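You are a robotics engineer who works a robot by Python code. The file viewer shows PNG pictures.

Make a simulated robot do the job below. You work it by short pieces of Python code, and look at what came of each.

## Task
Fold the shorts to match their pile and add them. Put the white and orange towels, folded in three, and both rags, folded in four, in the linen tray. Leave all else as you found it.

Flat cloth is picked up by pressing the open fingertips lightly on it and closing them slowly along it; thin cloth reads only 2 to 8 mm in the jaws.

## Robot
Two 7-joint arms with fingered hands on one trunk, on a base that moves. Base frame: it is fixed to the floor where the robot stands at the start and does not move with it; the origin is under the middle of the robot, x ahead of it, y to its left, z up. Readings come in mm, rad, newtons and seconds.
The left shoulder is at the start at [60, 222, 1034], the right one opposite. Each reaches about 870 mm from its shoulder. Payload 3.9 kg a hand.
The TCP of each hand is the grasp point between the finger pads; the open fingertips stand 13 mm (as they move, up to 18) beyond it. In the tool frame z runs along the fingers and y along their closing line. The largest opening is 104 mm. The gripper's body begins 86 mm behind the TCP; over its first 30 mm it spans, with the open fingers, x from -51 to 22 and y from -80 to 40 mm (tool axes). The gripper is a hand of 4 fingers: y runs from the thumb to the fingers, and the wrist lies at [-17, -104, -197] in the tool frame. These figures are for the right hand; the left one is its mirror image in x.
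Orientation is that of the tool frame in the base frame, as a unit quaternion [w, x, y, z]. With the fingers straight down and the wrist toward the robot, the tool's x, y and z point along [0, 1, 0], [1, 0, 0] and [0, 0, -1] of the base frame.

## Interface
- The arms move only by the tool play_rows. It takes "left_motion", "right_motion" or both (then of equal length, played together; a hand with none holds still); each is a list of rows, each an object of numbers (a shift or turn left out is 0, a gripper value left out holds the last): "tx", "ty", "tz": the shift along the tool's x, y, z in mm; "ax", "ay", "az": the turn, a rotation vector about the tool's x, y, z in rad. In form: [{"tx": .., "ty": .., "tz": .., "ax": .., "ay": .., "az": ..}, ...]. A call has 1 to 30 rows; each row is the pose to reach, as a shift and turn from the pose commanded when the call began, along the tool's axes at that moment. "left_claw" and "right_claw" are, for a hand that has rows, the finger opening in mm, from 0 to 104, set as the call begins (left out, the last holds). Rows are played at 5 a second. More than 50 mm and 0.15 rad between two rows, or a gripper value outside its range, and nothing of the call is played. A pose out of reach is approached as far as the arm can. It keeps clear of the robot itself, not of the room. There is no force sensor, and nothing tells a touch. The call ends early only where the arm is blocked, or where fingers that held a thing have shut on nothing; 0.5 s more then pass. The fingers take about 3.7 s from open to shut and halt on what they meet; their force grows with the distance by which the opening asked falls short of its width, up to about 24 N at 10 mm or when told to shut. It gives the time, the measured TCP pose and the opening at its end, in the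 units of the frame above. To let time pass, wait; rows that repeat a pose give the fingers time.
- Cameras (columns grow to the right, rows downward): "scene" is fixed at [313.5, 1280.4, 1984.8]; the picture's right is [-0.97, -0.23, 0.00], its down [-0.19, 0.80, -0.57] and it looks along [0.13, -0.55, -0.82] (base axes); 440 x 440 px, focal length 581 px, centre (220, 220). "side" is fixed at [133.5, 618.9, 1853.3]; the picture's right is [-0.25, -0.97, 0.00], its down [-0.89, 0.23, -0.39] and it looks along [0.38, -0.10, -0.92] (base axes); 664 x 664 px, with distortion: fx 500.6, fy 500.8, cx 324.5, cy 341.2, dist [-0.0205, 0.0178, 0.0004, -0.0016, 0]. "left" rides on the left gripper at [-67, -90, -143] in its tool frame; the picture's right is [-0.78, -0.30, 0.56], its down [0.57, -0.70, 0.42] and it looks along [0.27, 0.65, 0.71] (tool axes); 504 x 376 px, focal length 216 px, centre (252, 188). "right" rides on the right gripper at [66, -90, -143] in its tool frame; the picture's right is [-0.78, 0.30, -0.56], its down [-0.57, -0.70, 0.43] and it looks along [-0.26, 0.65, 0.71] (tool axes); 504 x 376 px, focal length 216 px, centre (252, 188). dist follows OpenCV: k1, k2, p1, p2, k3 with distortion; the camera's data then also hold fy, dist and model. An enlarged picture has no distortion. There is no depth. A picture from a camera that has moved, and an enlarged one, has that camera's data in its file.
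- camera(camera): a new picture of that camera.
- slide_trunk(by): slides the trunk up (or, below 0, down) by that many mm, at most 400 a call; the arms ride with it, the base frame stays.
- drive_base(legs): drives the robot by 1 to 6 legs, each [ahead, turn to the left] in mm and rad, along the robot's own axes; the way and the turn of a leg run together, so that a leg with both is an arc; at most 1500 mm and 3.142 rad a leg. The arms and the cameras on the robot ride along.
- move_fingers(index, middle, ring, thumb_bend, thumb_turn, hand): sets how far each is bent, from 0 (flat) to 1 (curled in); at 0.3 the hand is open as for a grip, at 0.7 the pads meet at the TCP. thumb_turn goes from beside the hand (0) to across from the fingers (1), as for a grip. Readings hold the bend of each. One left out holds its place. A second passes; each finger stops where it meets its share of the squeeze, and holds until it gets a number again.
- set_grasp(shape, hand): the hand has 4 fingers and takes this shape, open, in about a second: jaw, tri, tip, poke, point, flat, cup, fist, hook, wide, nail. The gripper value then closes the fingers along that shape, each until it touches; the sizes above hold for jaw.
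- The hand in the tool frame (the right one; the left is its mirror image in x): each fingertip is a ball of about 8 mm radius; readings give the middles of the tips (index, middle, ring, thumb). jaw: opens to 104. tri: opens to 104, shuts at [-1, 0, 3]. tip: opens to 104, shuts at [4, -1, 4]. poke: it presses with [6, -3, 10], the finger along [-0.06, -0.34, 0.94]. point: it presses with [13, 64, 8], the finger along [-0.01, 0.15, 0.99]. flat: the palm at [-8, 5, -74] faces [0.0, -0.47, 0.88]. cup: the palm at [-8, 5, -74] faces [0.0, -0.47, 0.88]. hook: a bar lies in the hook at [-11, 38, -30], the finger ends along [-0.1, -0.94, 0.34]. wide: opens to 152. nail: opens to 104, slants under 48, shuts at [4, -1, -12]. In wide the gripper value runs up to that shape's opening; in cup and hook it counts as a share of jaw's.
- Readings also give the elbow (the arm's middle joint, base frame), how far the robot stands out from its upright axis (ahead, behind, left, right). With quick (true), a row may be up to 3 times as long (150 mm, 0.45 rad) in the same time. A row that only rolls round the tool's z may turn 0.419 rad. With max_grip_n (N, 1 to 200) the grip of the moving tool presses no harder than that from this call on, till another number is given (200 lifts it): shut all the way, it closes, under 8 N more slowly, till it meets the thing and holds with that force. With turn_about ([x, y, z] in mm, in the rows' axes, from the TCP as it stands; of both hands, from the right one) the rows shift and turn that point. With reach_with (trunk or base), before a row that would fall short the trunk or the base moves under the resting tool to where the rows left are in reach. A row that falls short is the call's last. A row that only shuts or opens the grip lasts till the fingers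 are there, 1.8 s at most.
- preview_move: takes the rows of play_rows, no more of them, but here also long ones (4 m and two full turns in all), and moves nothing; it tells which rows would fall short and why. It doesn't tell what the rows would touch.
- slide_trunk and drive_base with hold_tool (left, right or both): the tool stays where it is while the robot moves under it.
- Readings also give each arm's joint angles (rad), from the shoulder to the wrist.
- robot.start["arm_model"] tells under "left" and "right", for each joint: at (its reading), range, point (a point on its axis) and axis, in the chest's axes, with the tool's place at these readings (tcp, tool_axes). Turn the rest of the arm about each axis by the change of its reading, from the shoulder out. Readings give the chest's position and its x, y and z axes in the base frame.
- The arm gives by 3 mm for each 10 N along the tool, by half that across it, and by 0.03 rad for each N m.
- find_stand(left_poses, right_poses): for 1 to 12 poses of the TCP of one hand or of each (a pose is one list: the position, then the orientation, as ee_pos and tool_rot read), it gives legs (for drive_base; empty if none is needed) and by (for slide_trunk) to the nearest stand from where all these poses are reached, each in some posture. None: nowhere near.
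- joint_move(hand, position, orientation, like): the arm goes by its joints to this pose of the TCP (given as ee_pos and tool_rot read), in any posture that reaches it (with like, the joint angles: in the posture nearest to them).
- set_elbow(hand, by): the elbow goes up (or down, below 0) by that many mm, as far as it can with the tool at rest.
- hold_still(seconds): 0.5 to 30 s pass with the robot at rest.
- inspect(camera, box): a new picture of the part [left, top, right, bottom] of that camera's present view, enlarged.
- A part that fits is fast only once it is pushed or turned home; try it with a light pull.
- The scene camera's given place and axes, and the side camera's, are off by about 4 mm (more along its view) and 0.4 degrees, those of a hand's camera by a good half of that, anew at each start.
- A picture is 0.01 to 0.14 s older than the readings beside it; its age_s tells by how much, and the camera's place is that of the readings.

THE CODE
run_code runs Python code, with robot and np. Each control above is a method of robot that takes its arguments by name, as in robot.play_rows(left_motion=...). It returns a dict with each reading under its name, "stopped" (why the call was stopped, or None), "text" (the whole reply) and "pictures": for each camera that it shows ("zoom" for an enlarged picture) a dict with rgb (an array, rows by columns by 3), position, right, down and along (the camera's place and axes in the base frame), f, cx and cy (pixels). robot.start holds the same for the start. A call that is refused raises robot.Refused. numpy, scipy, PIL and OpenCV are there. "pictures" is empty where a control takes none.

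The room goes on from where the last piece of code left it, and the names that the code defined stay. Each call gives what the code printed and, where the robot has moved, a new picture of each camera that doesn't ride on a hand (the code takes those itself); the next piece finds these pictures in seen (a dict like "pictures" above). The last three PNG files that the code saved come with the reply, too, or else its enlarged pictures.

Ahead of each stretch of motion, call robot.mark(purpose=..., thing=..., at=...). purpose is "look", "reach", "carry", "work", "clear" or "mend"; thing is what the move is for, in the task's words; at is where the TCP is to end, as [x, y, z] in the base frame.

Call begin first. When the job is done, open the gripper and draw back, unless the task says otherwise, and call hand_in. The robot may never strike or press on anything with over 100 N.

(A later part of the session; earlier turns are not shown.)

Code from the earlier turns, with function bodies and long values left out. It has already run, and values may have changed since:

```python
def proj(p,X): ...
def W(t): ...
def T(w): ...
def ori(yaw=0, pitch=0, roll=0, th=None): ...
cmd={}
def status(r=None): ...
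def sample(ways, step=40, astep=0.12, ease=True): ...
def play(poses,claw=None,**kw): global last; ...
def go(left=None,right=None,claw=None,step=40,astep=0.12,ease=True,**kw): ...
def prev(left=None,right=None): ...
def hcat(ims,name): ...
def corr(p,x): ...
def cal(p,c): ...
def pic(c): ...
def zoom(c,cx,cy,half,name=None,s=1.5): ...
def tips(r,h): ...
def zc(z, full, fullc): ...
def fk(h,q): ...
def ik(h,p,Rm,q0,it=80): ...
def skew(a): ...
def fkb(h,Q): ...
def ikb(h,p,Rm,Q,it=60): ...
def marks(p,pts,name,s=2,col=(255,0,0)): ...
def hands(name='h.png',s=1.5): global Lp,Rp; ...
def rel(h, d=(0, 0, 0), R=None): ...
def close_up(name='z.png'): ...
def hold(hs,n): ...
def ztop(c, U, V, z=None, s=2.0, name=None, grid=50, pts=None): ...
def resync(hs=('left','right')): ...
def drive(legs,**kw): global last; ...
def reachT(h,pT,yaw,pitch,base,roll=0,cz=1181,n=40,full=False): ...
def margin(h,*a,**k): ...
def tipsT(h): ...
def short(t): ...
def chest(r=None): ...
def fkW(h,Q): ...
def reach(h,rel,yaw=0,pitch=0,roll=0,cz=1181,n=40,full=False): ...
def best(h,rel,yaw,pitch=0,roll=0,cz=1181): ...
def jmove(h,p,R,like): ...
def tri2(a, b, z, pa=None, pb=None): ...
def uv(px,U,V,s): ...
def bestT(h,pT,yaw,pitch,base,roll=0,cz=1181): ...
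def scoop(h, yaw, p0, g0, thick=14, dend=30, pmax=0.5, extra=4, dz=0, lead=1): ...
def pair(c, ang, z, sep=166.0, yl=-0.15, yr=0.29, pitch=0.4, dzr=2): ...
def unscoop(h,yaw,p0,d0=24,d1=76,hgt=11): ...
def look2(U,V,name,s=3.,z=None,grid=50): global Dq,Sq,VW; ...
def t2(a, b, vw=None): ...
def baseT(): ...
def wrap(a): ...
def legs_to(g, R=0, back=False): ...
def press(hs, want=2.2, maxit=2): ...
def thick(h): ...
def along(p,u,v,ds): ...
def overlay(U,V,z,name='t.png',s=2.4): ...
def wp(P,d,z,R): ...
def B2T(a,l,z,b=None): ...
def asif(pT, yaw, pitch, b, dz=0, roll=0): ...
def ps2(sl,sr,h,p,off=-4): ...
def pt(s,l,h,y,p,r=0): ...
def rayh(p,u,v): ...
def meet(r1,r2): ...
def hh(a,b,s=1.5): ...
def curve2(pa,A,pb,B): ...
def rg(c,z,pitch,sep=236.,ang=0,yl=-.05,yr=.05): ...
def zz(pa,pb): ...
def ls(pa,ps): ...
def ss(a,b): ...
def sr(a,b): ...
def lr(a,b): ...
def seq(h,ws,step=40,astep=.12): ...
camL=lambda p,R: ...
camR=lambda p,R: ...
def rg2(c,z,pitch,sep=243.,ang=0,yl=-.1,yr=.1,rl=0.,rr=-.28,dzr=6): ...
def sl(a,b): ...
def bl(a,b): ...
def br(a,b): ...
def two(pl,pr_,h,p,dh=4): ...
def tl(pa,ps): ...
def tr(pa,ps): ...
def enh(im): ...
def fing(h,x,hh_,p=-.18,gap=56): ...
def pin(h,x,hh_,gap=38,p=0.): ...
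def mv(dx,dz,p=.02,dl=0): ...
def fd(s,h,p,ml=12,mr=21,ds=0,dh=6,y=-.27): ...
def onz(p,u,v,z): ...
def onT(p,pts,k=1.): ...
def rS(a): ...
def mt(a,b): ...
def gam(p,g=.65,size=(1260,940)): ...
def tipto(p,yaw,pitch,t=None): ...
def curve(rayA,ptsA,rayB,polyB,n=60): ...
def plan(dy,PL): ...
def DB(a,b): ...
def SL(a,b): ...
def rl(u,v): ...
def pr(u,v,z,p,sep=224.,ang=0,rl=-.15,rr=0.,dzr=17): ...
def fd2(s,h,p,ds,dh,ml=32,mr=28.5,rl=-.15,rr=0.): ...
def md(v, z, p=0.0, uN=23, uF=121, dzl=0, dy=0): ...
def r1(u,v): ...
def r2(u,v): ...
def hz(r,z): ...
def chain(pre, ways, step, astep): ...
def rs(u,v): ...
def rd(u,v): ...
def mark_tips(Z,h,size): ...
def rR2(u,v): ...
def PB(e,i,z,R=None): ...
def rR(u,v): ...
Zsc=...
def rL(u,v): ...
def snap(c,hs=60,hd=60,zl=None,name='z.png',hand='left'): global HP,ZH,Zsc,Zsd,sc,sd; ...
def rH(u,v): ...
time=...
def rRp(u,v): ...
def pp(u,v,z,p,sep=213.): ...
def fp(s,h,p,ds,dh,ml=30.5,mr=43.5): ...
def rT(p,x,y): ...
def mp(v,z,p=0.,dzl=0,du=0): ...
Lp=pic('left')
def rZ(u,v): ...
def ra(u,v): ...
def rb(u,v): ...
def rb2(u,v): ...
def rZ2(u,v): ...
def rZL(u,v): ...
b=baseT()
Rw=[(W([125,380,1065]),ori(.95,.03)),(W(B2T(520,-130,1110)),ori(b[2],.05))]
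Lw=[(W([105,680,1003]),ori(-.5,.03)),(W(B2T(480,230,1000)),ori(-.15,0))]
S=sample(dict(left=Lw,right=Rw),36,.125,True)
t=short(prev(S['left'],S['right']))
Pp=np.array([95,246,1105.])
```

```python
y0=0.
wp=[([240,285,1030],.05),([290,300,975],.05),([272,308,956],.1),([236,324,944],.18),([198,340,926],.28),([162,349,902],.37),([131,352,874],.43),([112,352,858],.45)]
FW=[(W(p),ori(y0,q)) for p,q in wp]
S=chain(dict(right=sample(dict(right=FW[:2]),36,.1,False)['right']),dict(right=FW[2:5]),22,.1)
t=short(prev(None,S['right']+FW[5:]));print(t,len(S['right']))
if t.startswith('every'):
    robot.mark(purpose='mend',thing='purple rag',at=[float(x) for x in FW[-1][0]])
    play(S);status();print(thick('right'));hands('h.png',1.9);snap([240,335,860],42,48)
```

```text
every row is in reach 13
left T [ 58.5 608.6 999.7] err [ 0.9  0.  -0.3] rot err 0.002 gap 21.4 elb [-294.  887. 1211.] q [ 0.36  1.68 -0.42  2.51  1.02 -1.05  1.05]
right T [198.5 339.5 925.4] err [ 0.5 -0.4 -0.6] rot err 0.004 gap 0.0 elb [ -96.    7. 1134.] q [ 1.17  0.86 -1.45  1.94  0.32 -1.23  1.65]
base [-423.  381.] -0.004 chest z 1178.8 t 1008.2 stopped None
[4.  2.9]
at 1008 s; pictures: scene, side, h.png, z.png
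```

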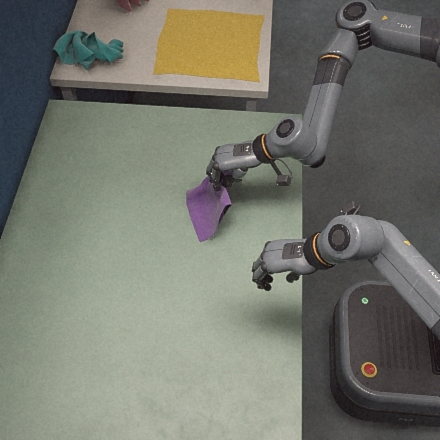

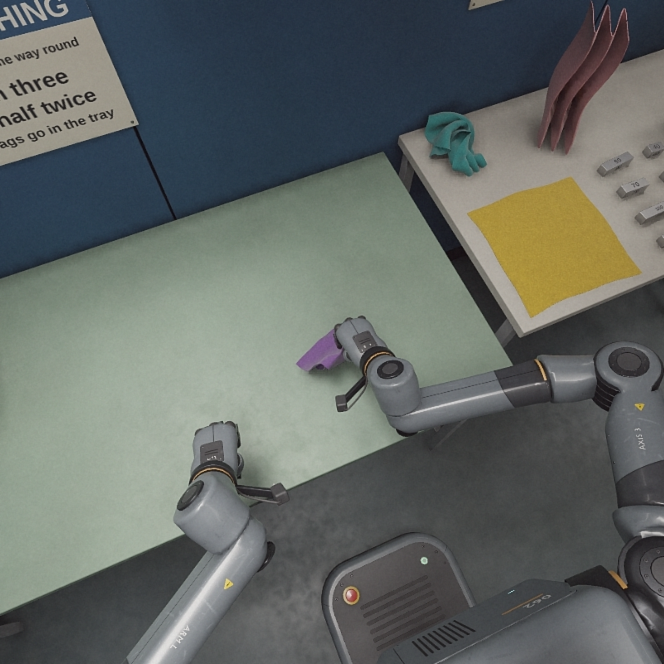

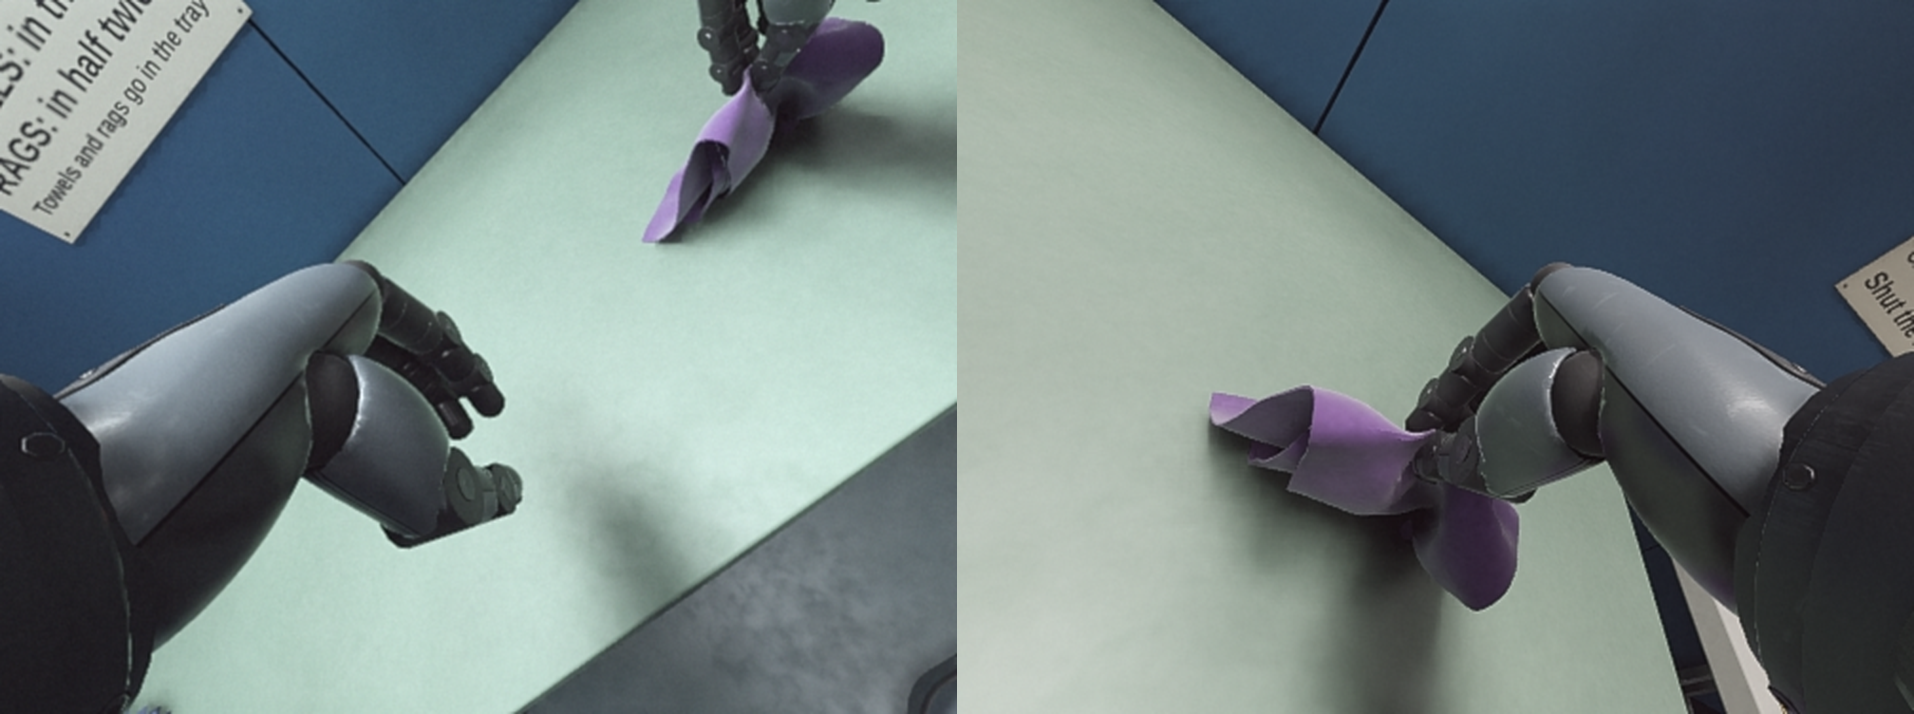

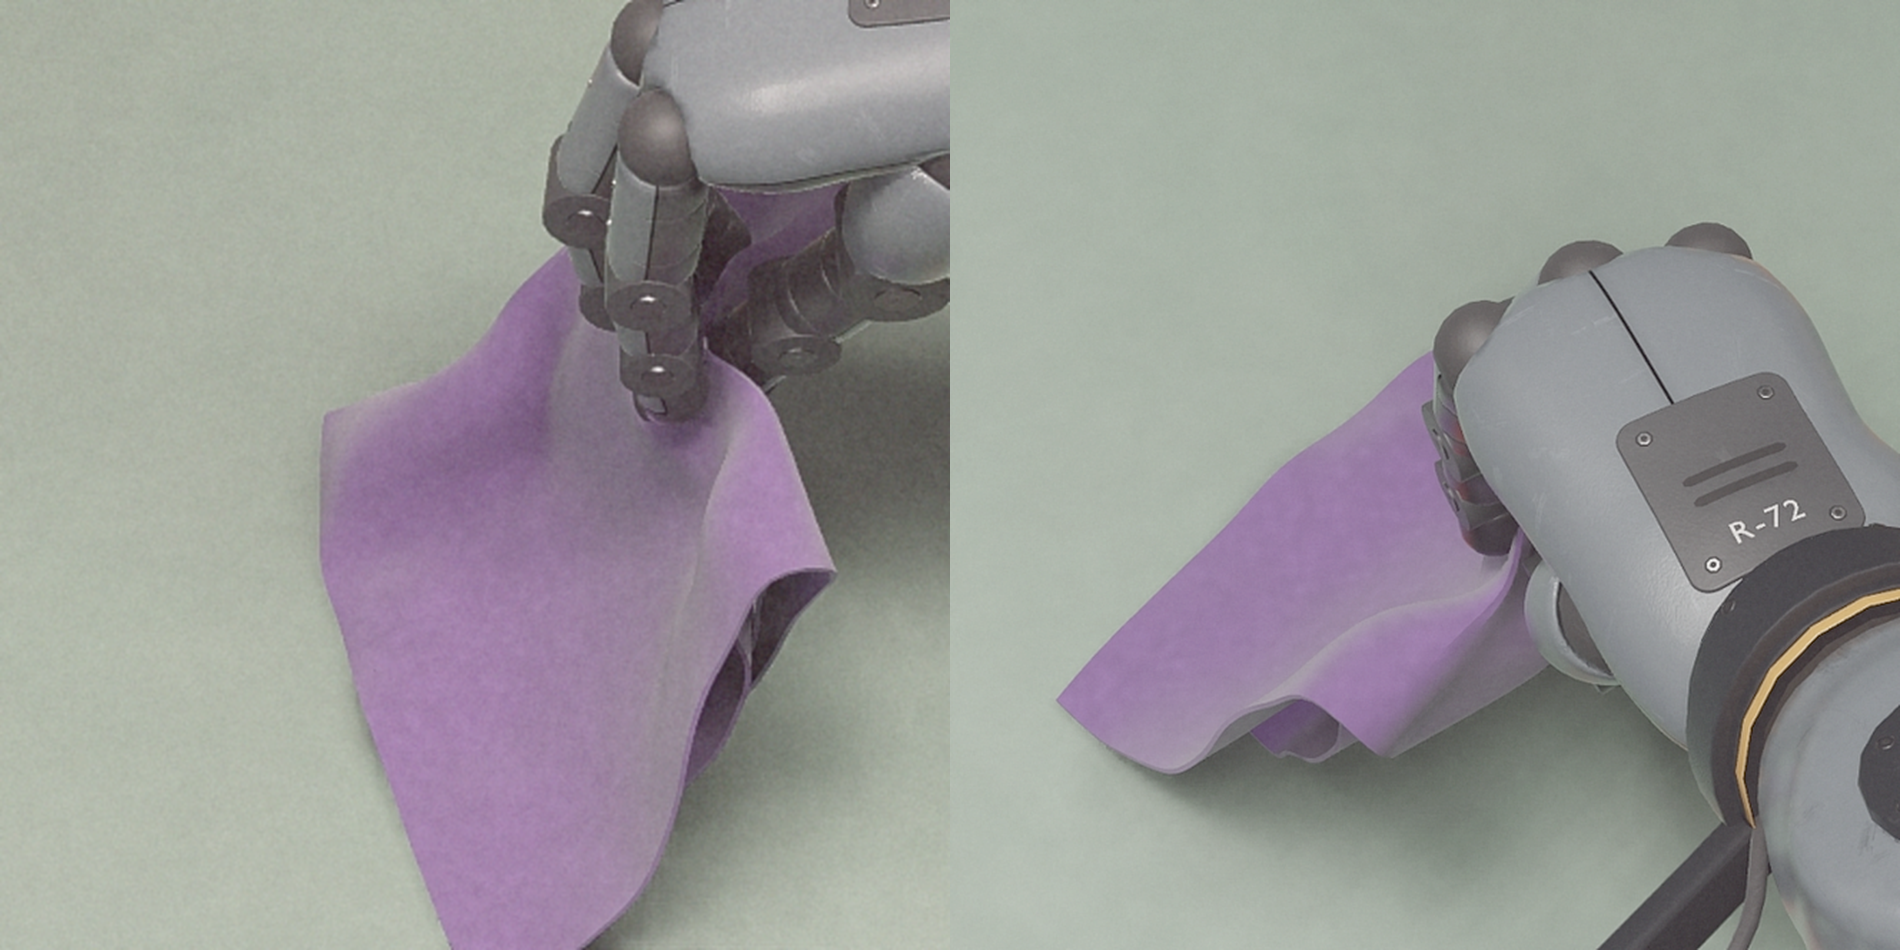

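```python
wp=[([172,360,905],.22,.22),([142,380,880],.38,.18),([112,394,860],.35,.15),([88,398,852],.15,.15)]
FW=[(W(p),ori(a_,q)) for p,a_,q in wp]
S=sample(dict(right=FW),20,.1,True);t=short(prev(None,S['right']));print(t,len(S['right']),np.linalg.norm(camL(*cmd['left'])-camR(*FW[-1])))
if t.startswith('every'):
    play(S);status();print(thick('right'));hands('h.png',1.9);snap([140,390,840],48,50)
```

```text
every row is in reach 10 196.47666787346157
left T [ 58.2 608.7 999.8] err [ 0.6  0.1 -0.2] rot err 0.002 gap 21.4 elb [-294.  887. 1212.] q [ 0.35  1.67 -0.43  2.51  1.   -1.04  1.05]
right T [ 88.7 397.8 852. ] err [ 0.7 -0.1  0. ] rot err 0.005 gap 0.0 elb [-100.   22. 1094.] q [ 1.06  0.76 -1.56  2.06  0.22 -1.28  1.68]
base [-423.  381.] -0.004 chest z 1181.8 t 1010.6 stopped None
[4.  2.9]
at 1011 s; pictures: scene, side, h.png, z.png
```

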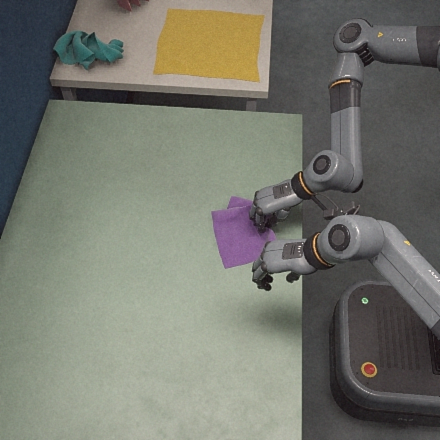

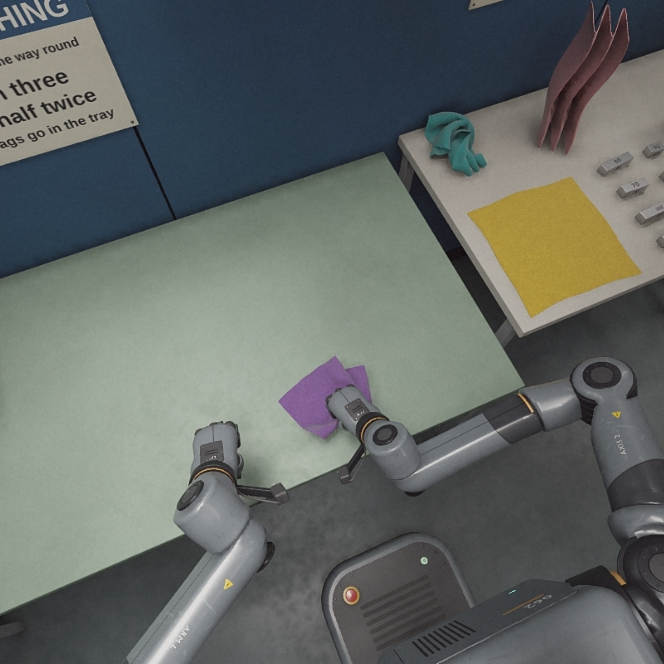

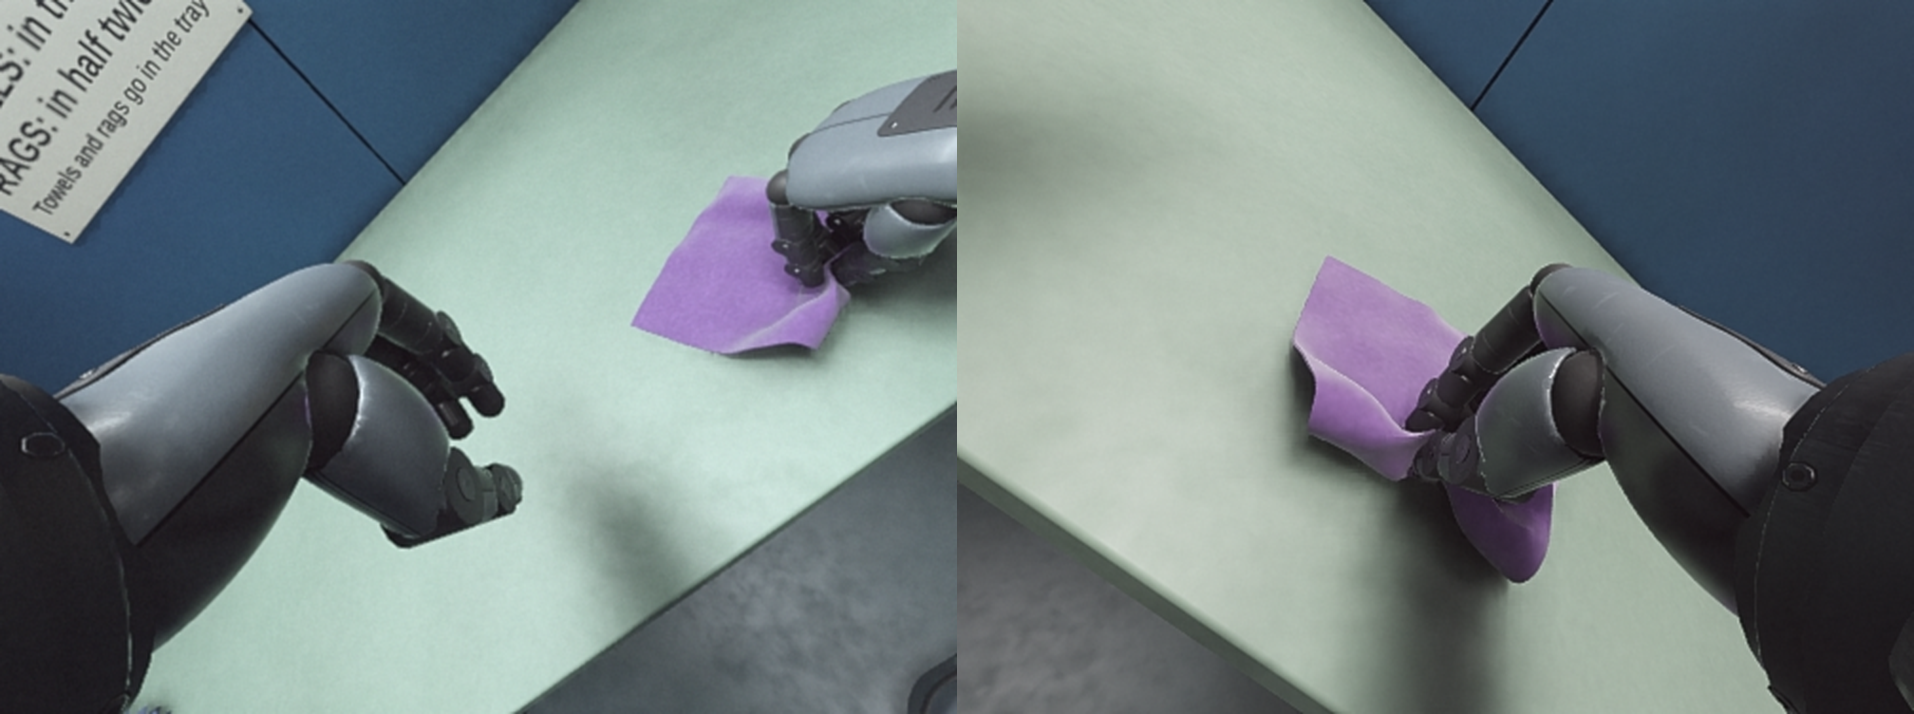

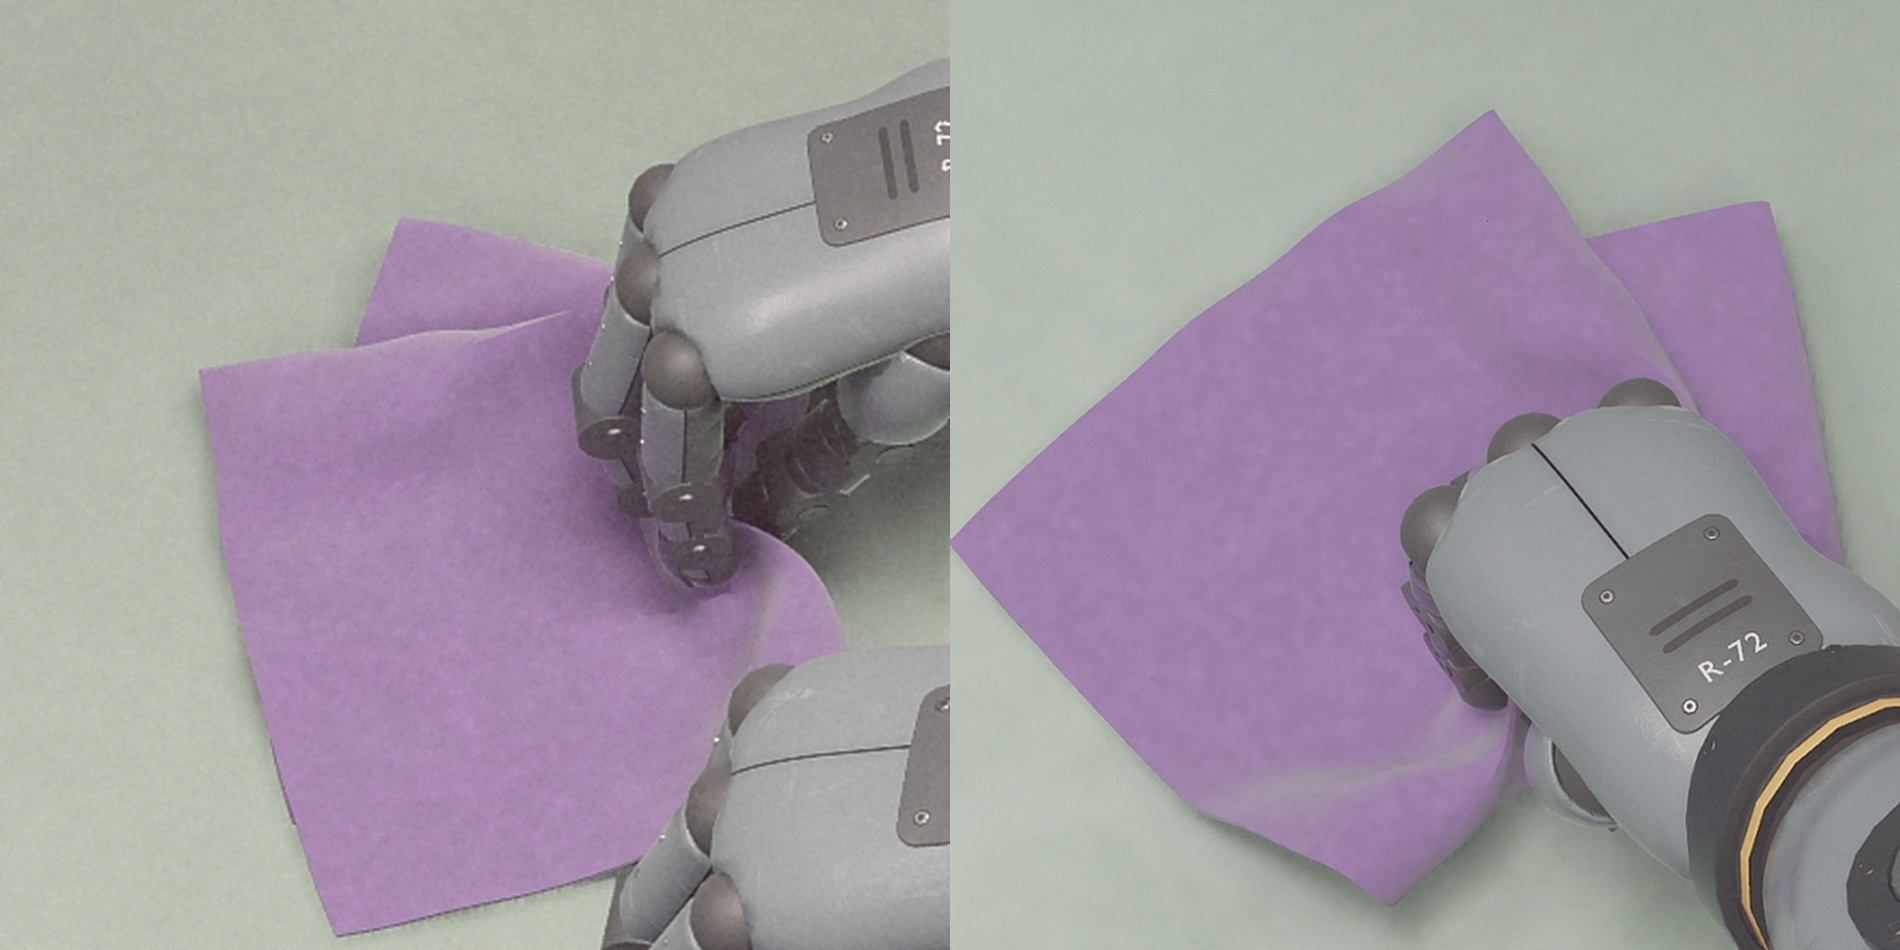

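```python
look2((20,260),(260,520),'a.png',3.6,828,20)
c=proj(Lp,[W([130,410,835])])[0];ZL=zoom('left',c[0],c[1],60);ZR=zoom('right',240,230,95);hcat([gam(ZL,.6,(950,709)),gam(ZR,.6,(950,709))],'z.png')
```

```text
at 1011 s; pictures: a.png, z.png
```

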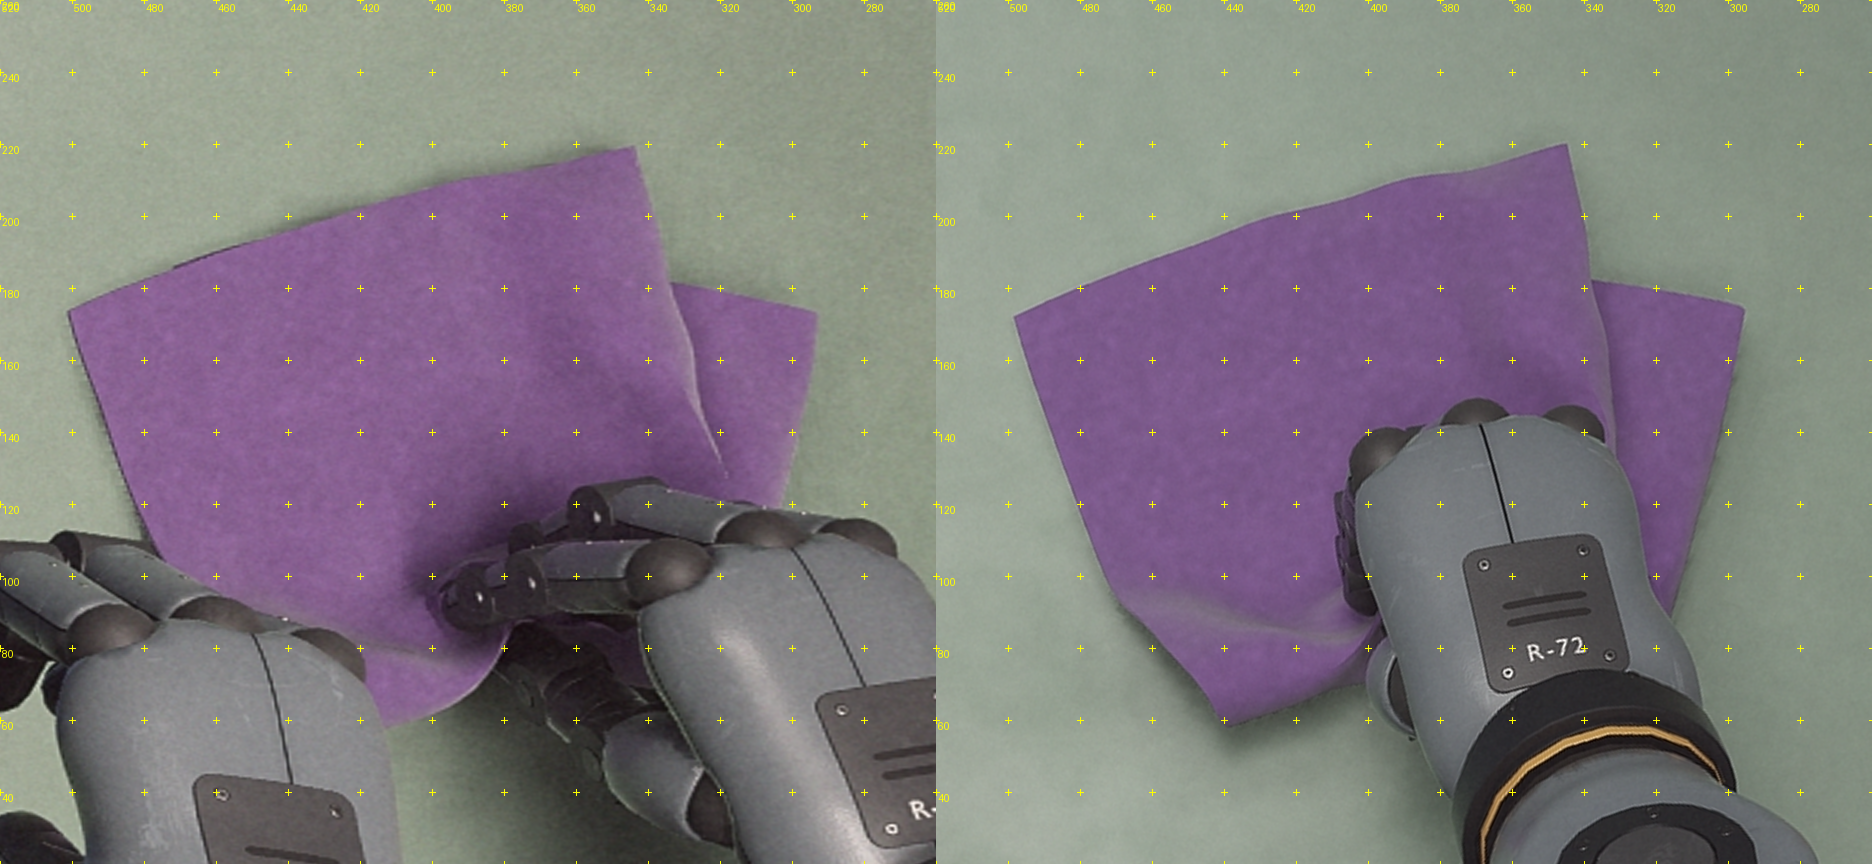

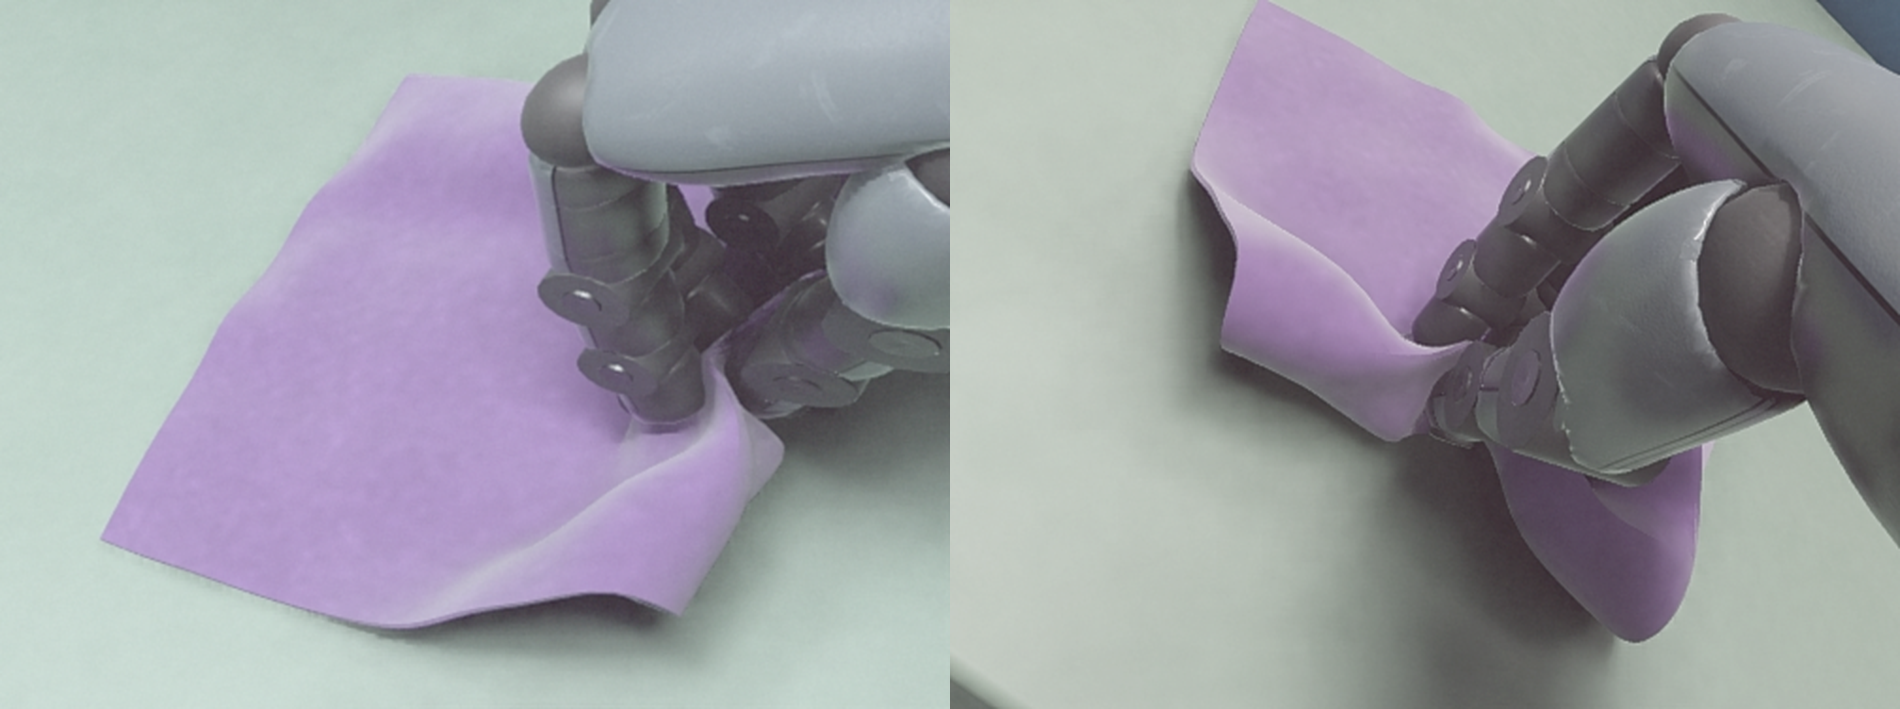

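```python
wr=[(W([115,396,885]),ori(.12,.12)),(W([148,388,945]),ori(.06,.08)),(W([145,372,1050]),ori(0,.05)),(W([128,355,1160]),ori(0,.05))]
wl=[(W([62,607,1002]),ori(-.14,0,-.15)),(W([72,600,1012]),ori(-.12,0,-.45)),(W([92,570,1040]),ori(-.08,0,-.9)),(W([110,525,1075]),ori(-.05,0,-1.3))]
S=sample(dict(left=wl,right=wr),32,.125,True);t=short(prev(S['left'],S['right']));print(t,len(S['left']),[int(np.linalg.norm(camL(*a_)-camR(*b_))) for a_,b_ in zip(S['left'],S['right'])])
if t.startswith('every'):
    robot.mark(purpose='mend',thing='purple rag',at=[float(x) for x in wl[-1][0]])
    play(S);status();print(thick('right'));time.sleep(1.5);snap([110,430,1070],42,42,80)
```

```text
every row is in reach 13 [193, 189, 190, 194, 196, 198, 202, 210, 217, 227, 240, 252, 258]
left T [ 110.9  524.9 1074.1] err [ 0.9  0.1 -0.9] rot err 0.005 gap 21.4 elb [-298.  882. 1124.] q [ 0.15  1.37 -0.16  2.18  2.11 -0.42  0.67]
right T [ 128.9  355.  1159.4] err [ 0.9  0.1 -0.6] rot err 0.001 gap 0.0 elb [ -86.   18. 1244.] q [ 1.51  0.93 -1.01  2.08  1.12 -1.66  1.4 ]
base [-423.  381.] -0.004 chest z 1181.3 t 1013.8 stopped None
[4.  2.9]
at 1015 s; pictures: scene, side, z.png, z2.png
```

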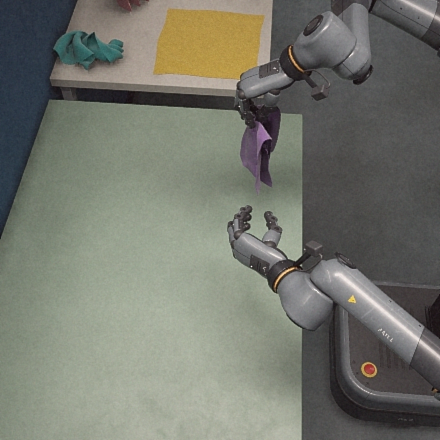

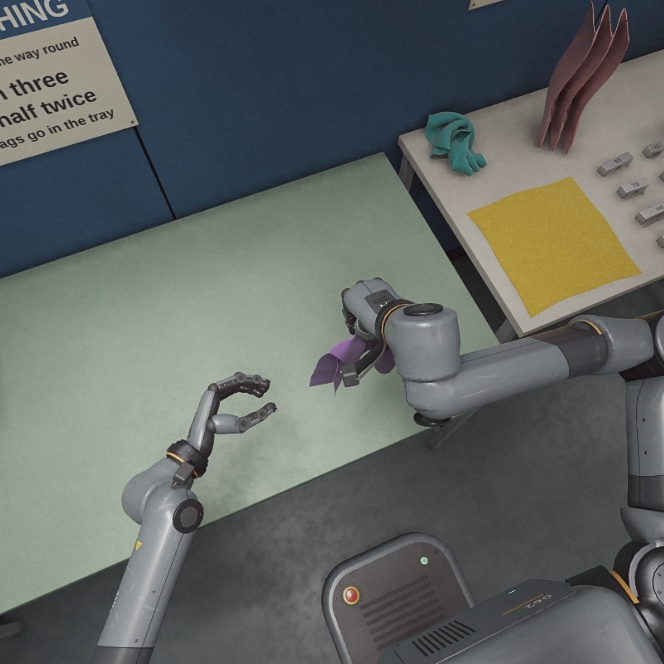

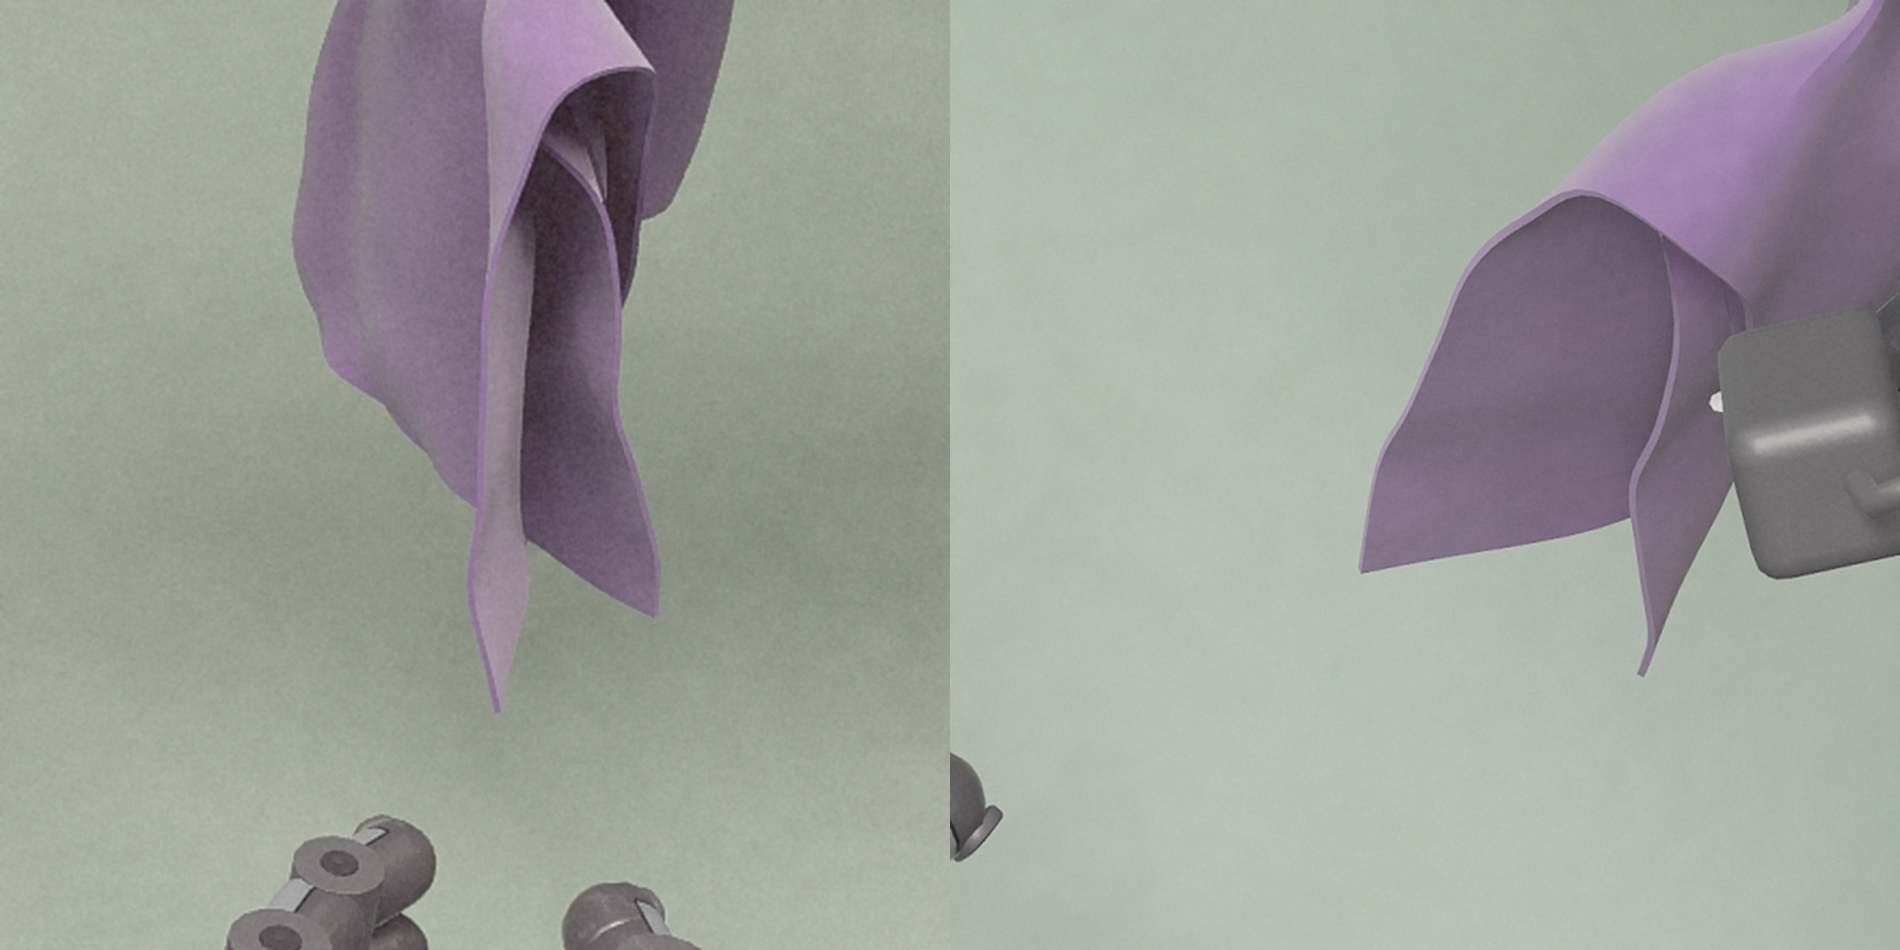

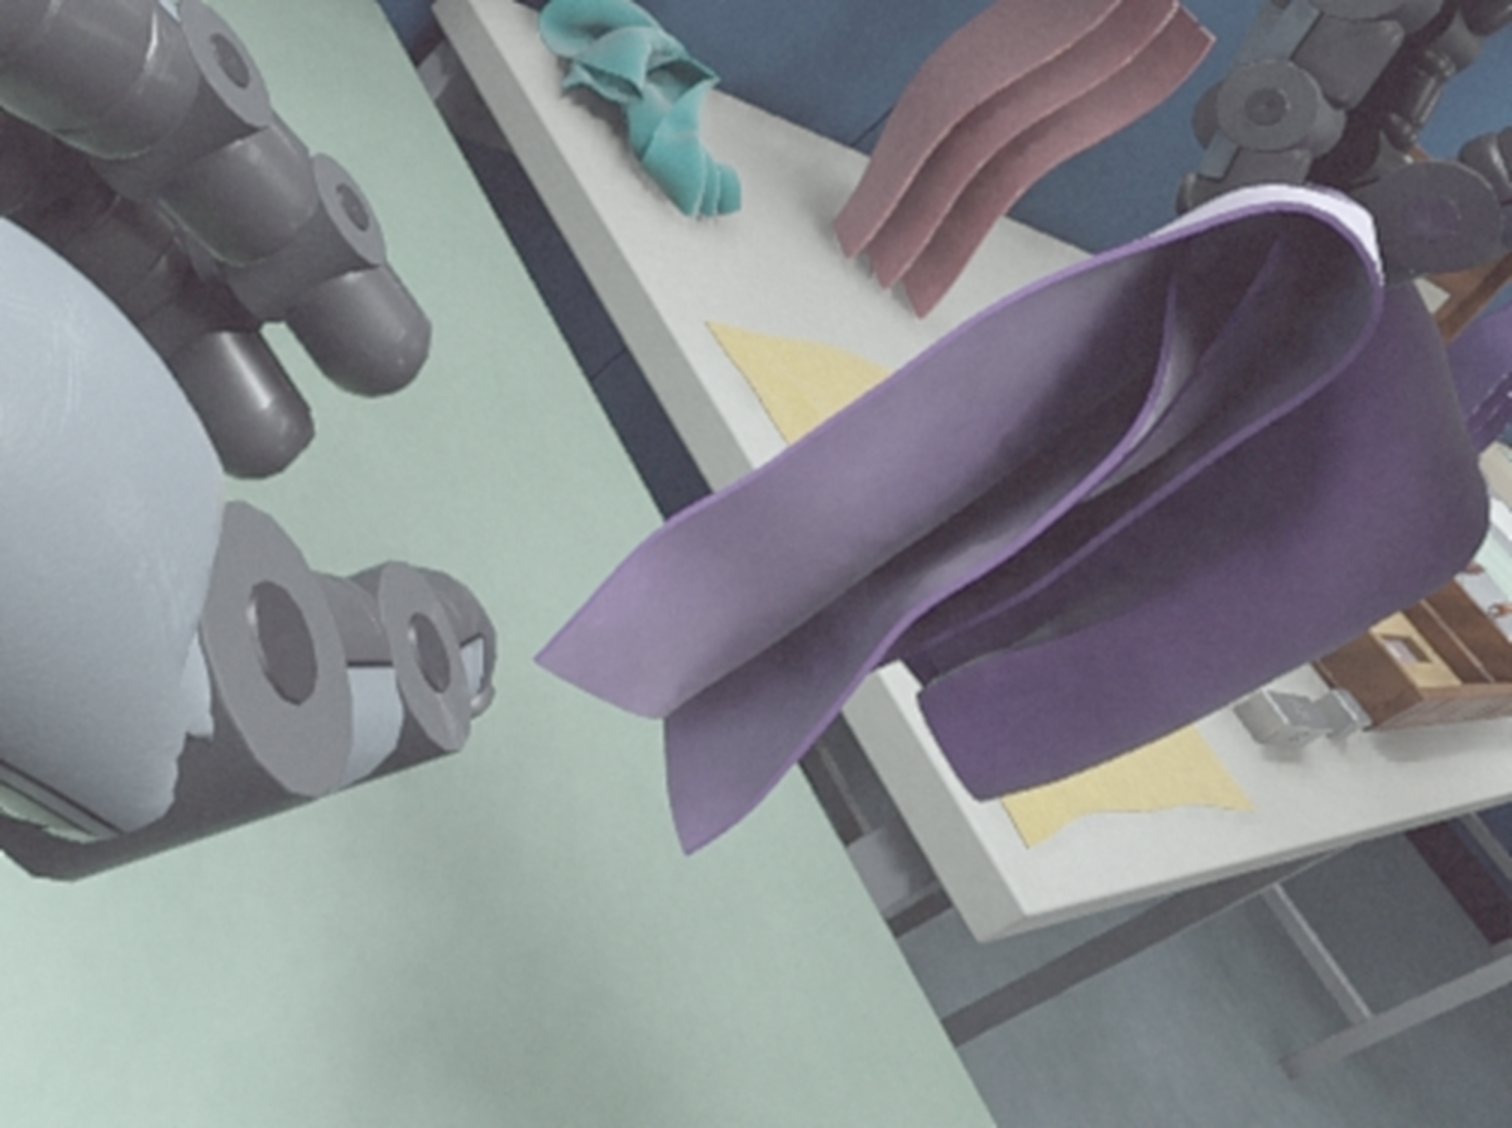

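```python
print('A',mt(rs(498,712),rd(1362,571)),'inner',mt(rs(656,616),rd(1642,675)))
curve(rs,[(483,650),(470,590),(478,500),(483,400)],rd,[(1362,571),(1372,500),(1382,455),(1410,400),(1440,335),(1470,265),(1530,215)],200)
print('end edge');curve(rd,[(1450,555),(1550,535),(1630,517)],rs,[(498,712),(515,660),(528,600),(525,540),(520,480)],200)
print('index',mt(rs(395,862),rd(950,800)),tipsT('left'))
```

```text
A (array([ 112.,  445., 1037.]), np.float64(0.1)) inner (array([  83.,  410., 1024.]), np.float64(0.4))
(483, 650) [ 115.  442. 1051.] 0.0
(470, 590) [ 118.  438. 1063.] 0.0
(478, 500) [ 118.  434. 1083.] 0.0
(483, 400) [ 119.  428. 1104.] 0.0
end edge
(1450, 555) [ 109.  431. 1036.] 0.0
(1550, 535) [ 107.  416. 1032.] 0.0
(1630, 517) [ 107.  402. 1024.] 0.0
index (array([ 112.,  508., 1062.]), np.float64(36.3)) [[ 129.  519. 1081.]
 [ 129.  524. 1063.]
 [ 131.  532. 1044.]
 [  90.  524. 1073.]]
at 1015 s; pictures: none, as the robot has not moved
```

```python
Rl=ori(-.12,0,-1.3)
w=[(W([119,470,1067]),Rl),(W([117,428,1057]),Rl)]
t=short(prev(w,None));print(t)
if t.startswith('every'):
    go(left=w,step=22);status();print(tipsT('left'));snap([114,432,1055],22,22,50)
```

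```text
every row is in reach
left T [ 116.6  427.8 1056.4] err [-0.3 -0.2 -0.6] rot err 0.004 gap 21.4 elb [-228.  864. 1130.] q [ 0.58  1.32 -0.74  2.22  1.64 -0.19  1.09]
right T [ 129.   355.2 1159. ] err [ 1.   0.4 -1. ] rot err 0.001 gap 0.0 elb [ -86.   18. 1243.] q [ 1.51  0.93 -1.01  2.08  1.12 -1.66  1.4 ]
base [-423.  381.] -0.004 chest z 1180.8 t 1016.7 stopped None
[[ 134.  421. 1064.]
 [ 135.  426. 1045.]
 [ 137.  433. 1026.]
 [  96.  428. 1056.]]
at 1017 s; pictures: scene, side, z.png, z2.png
```

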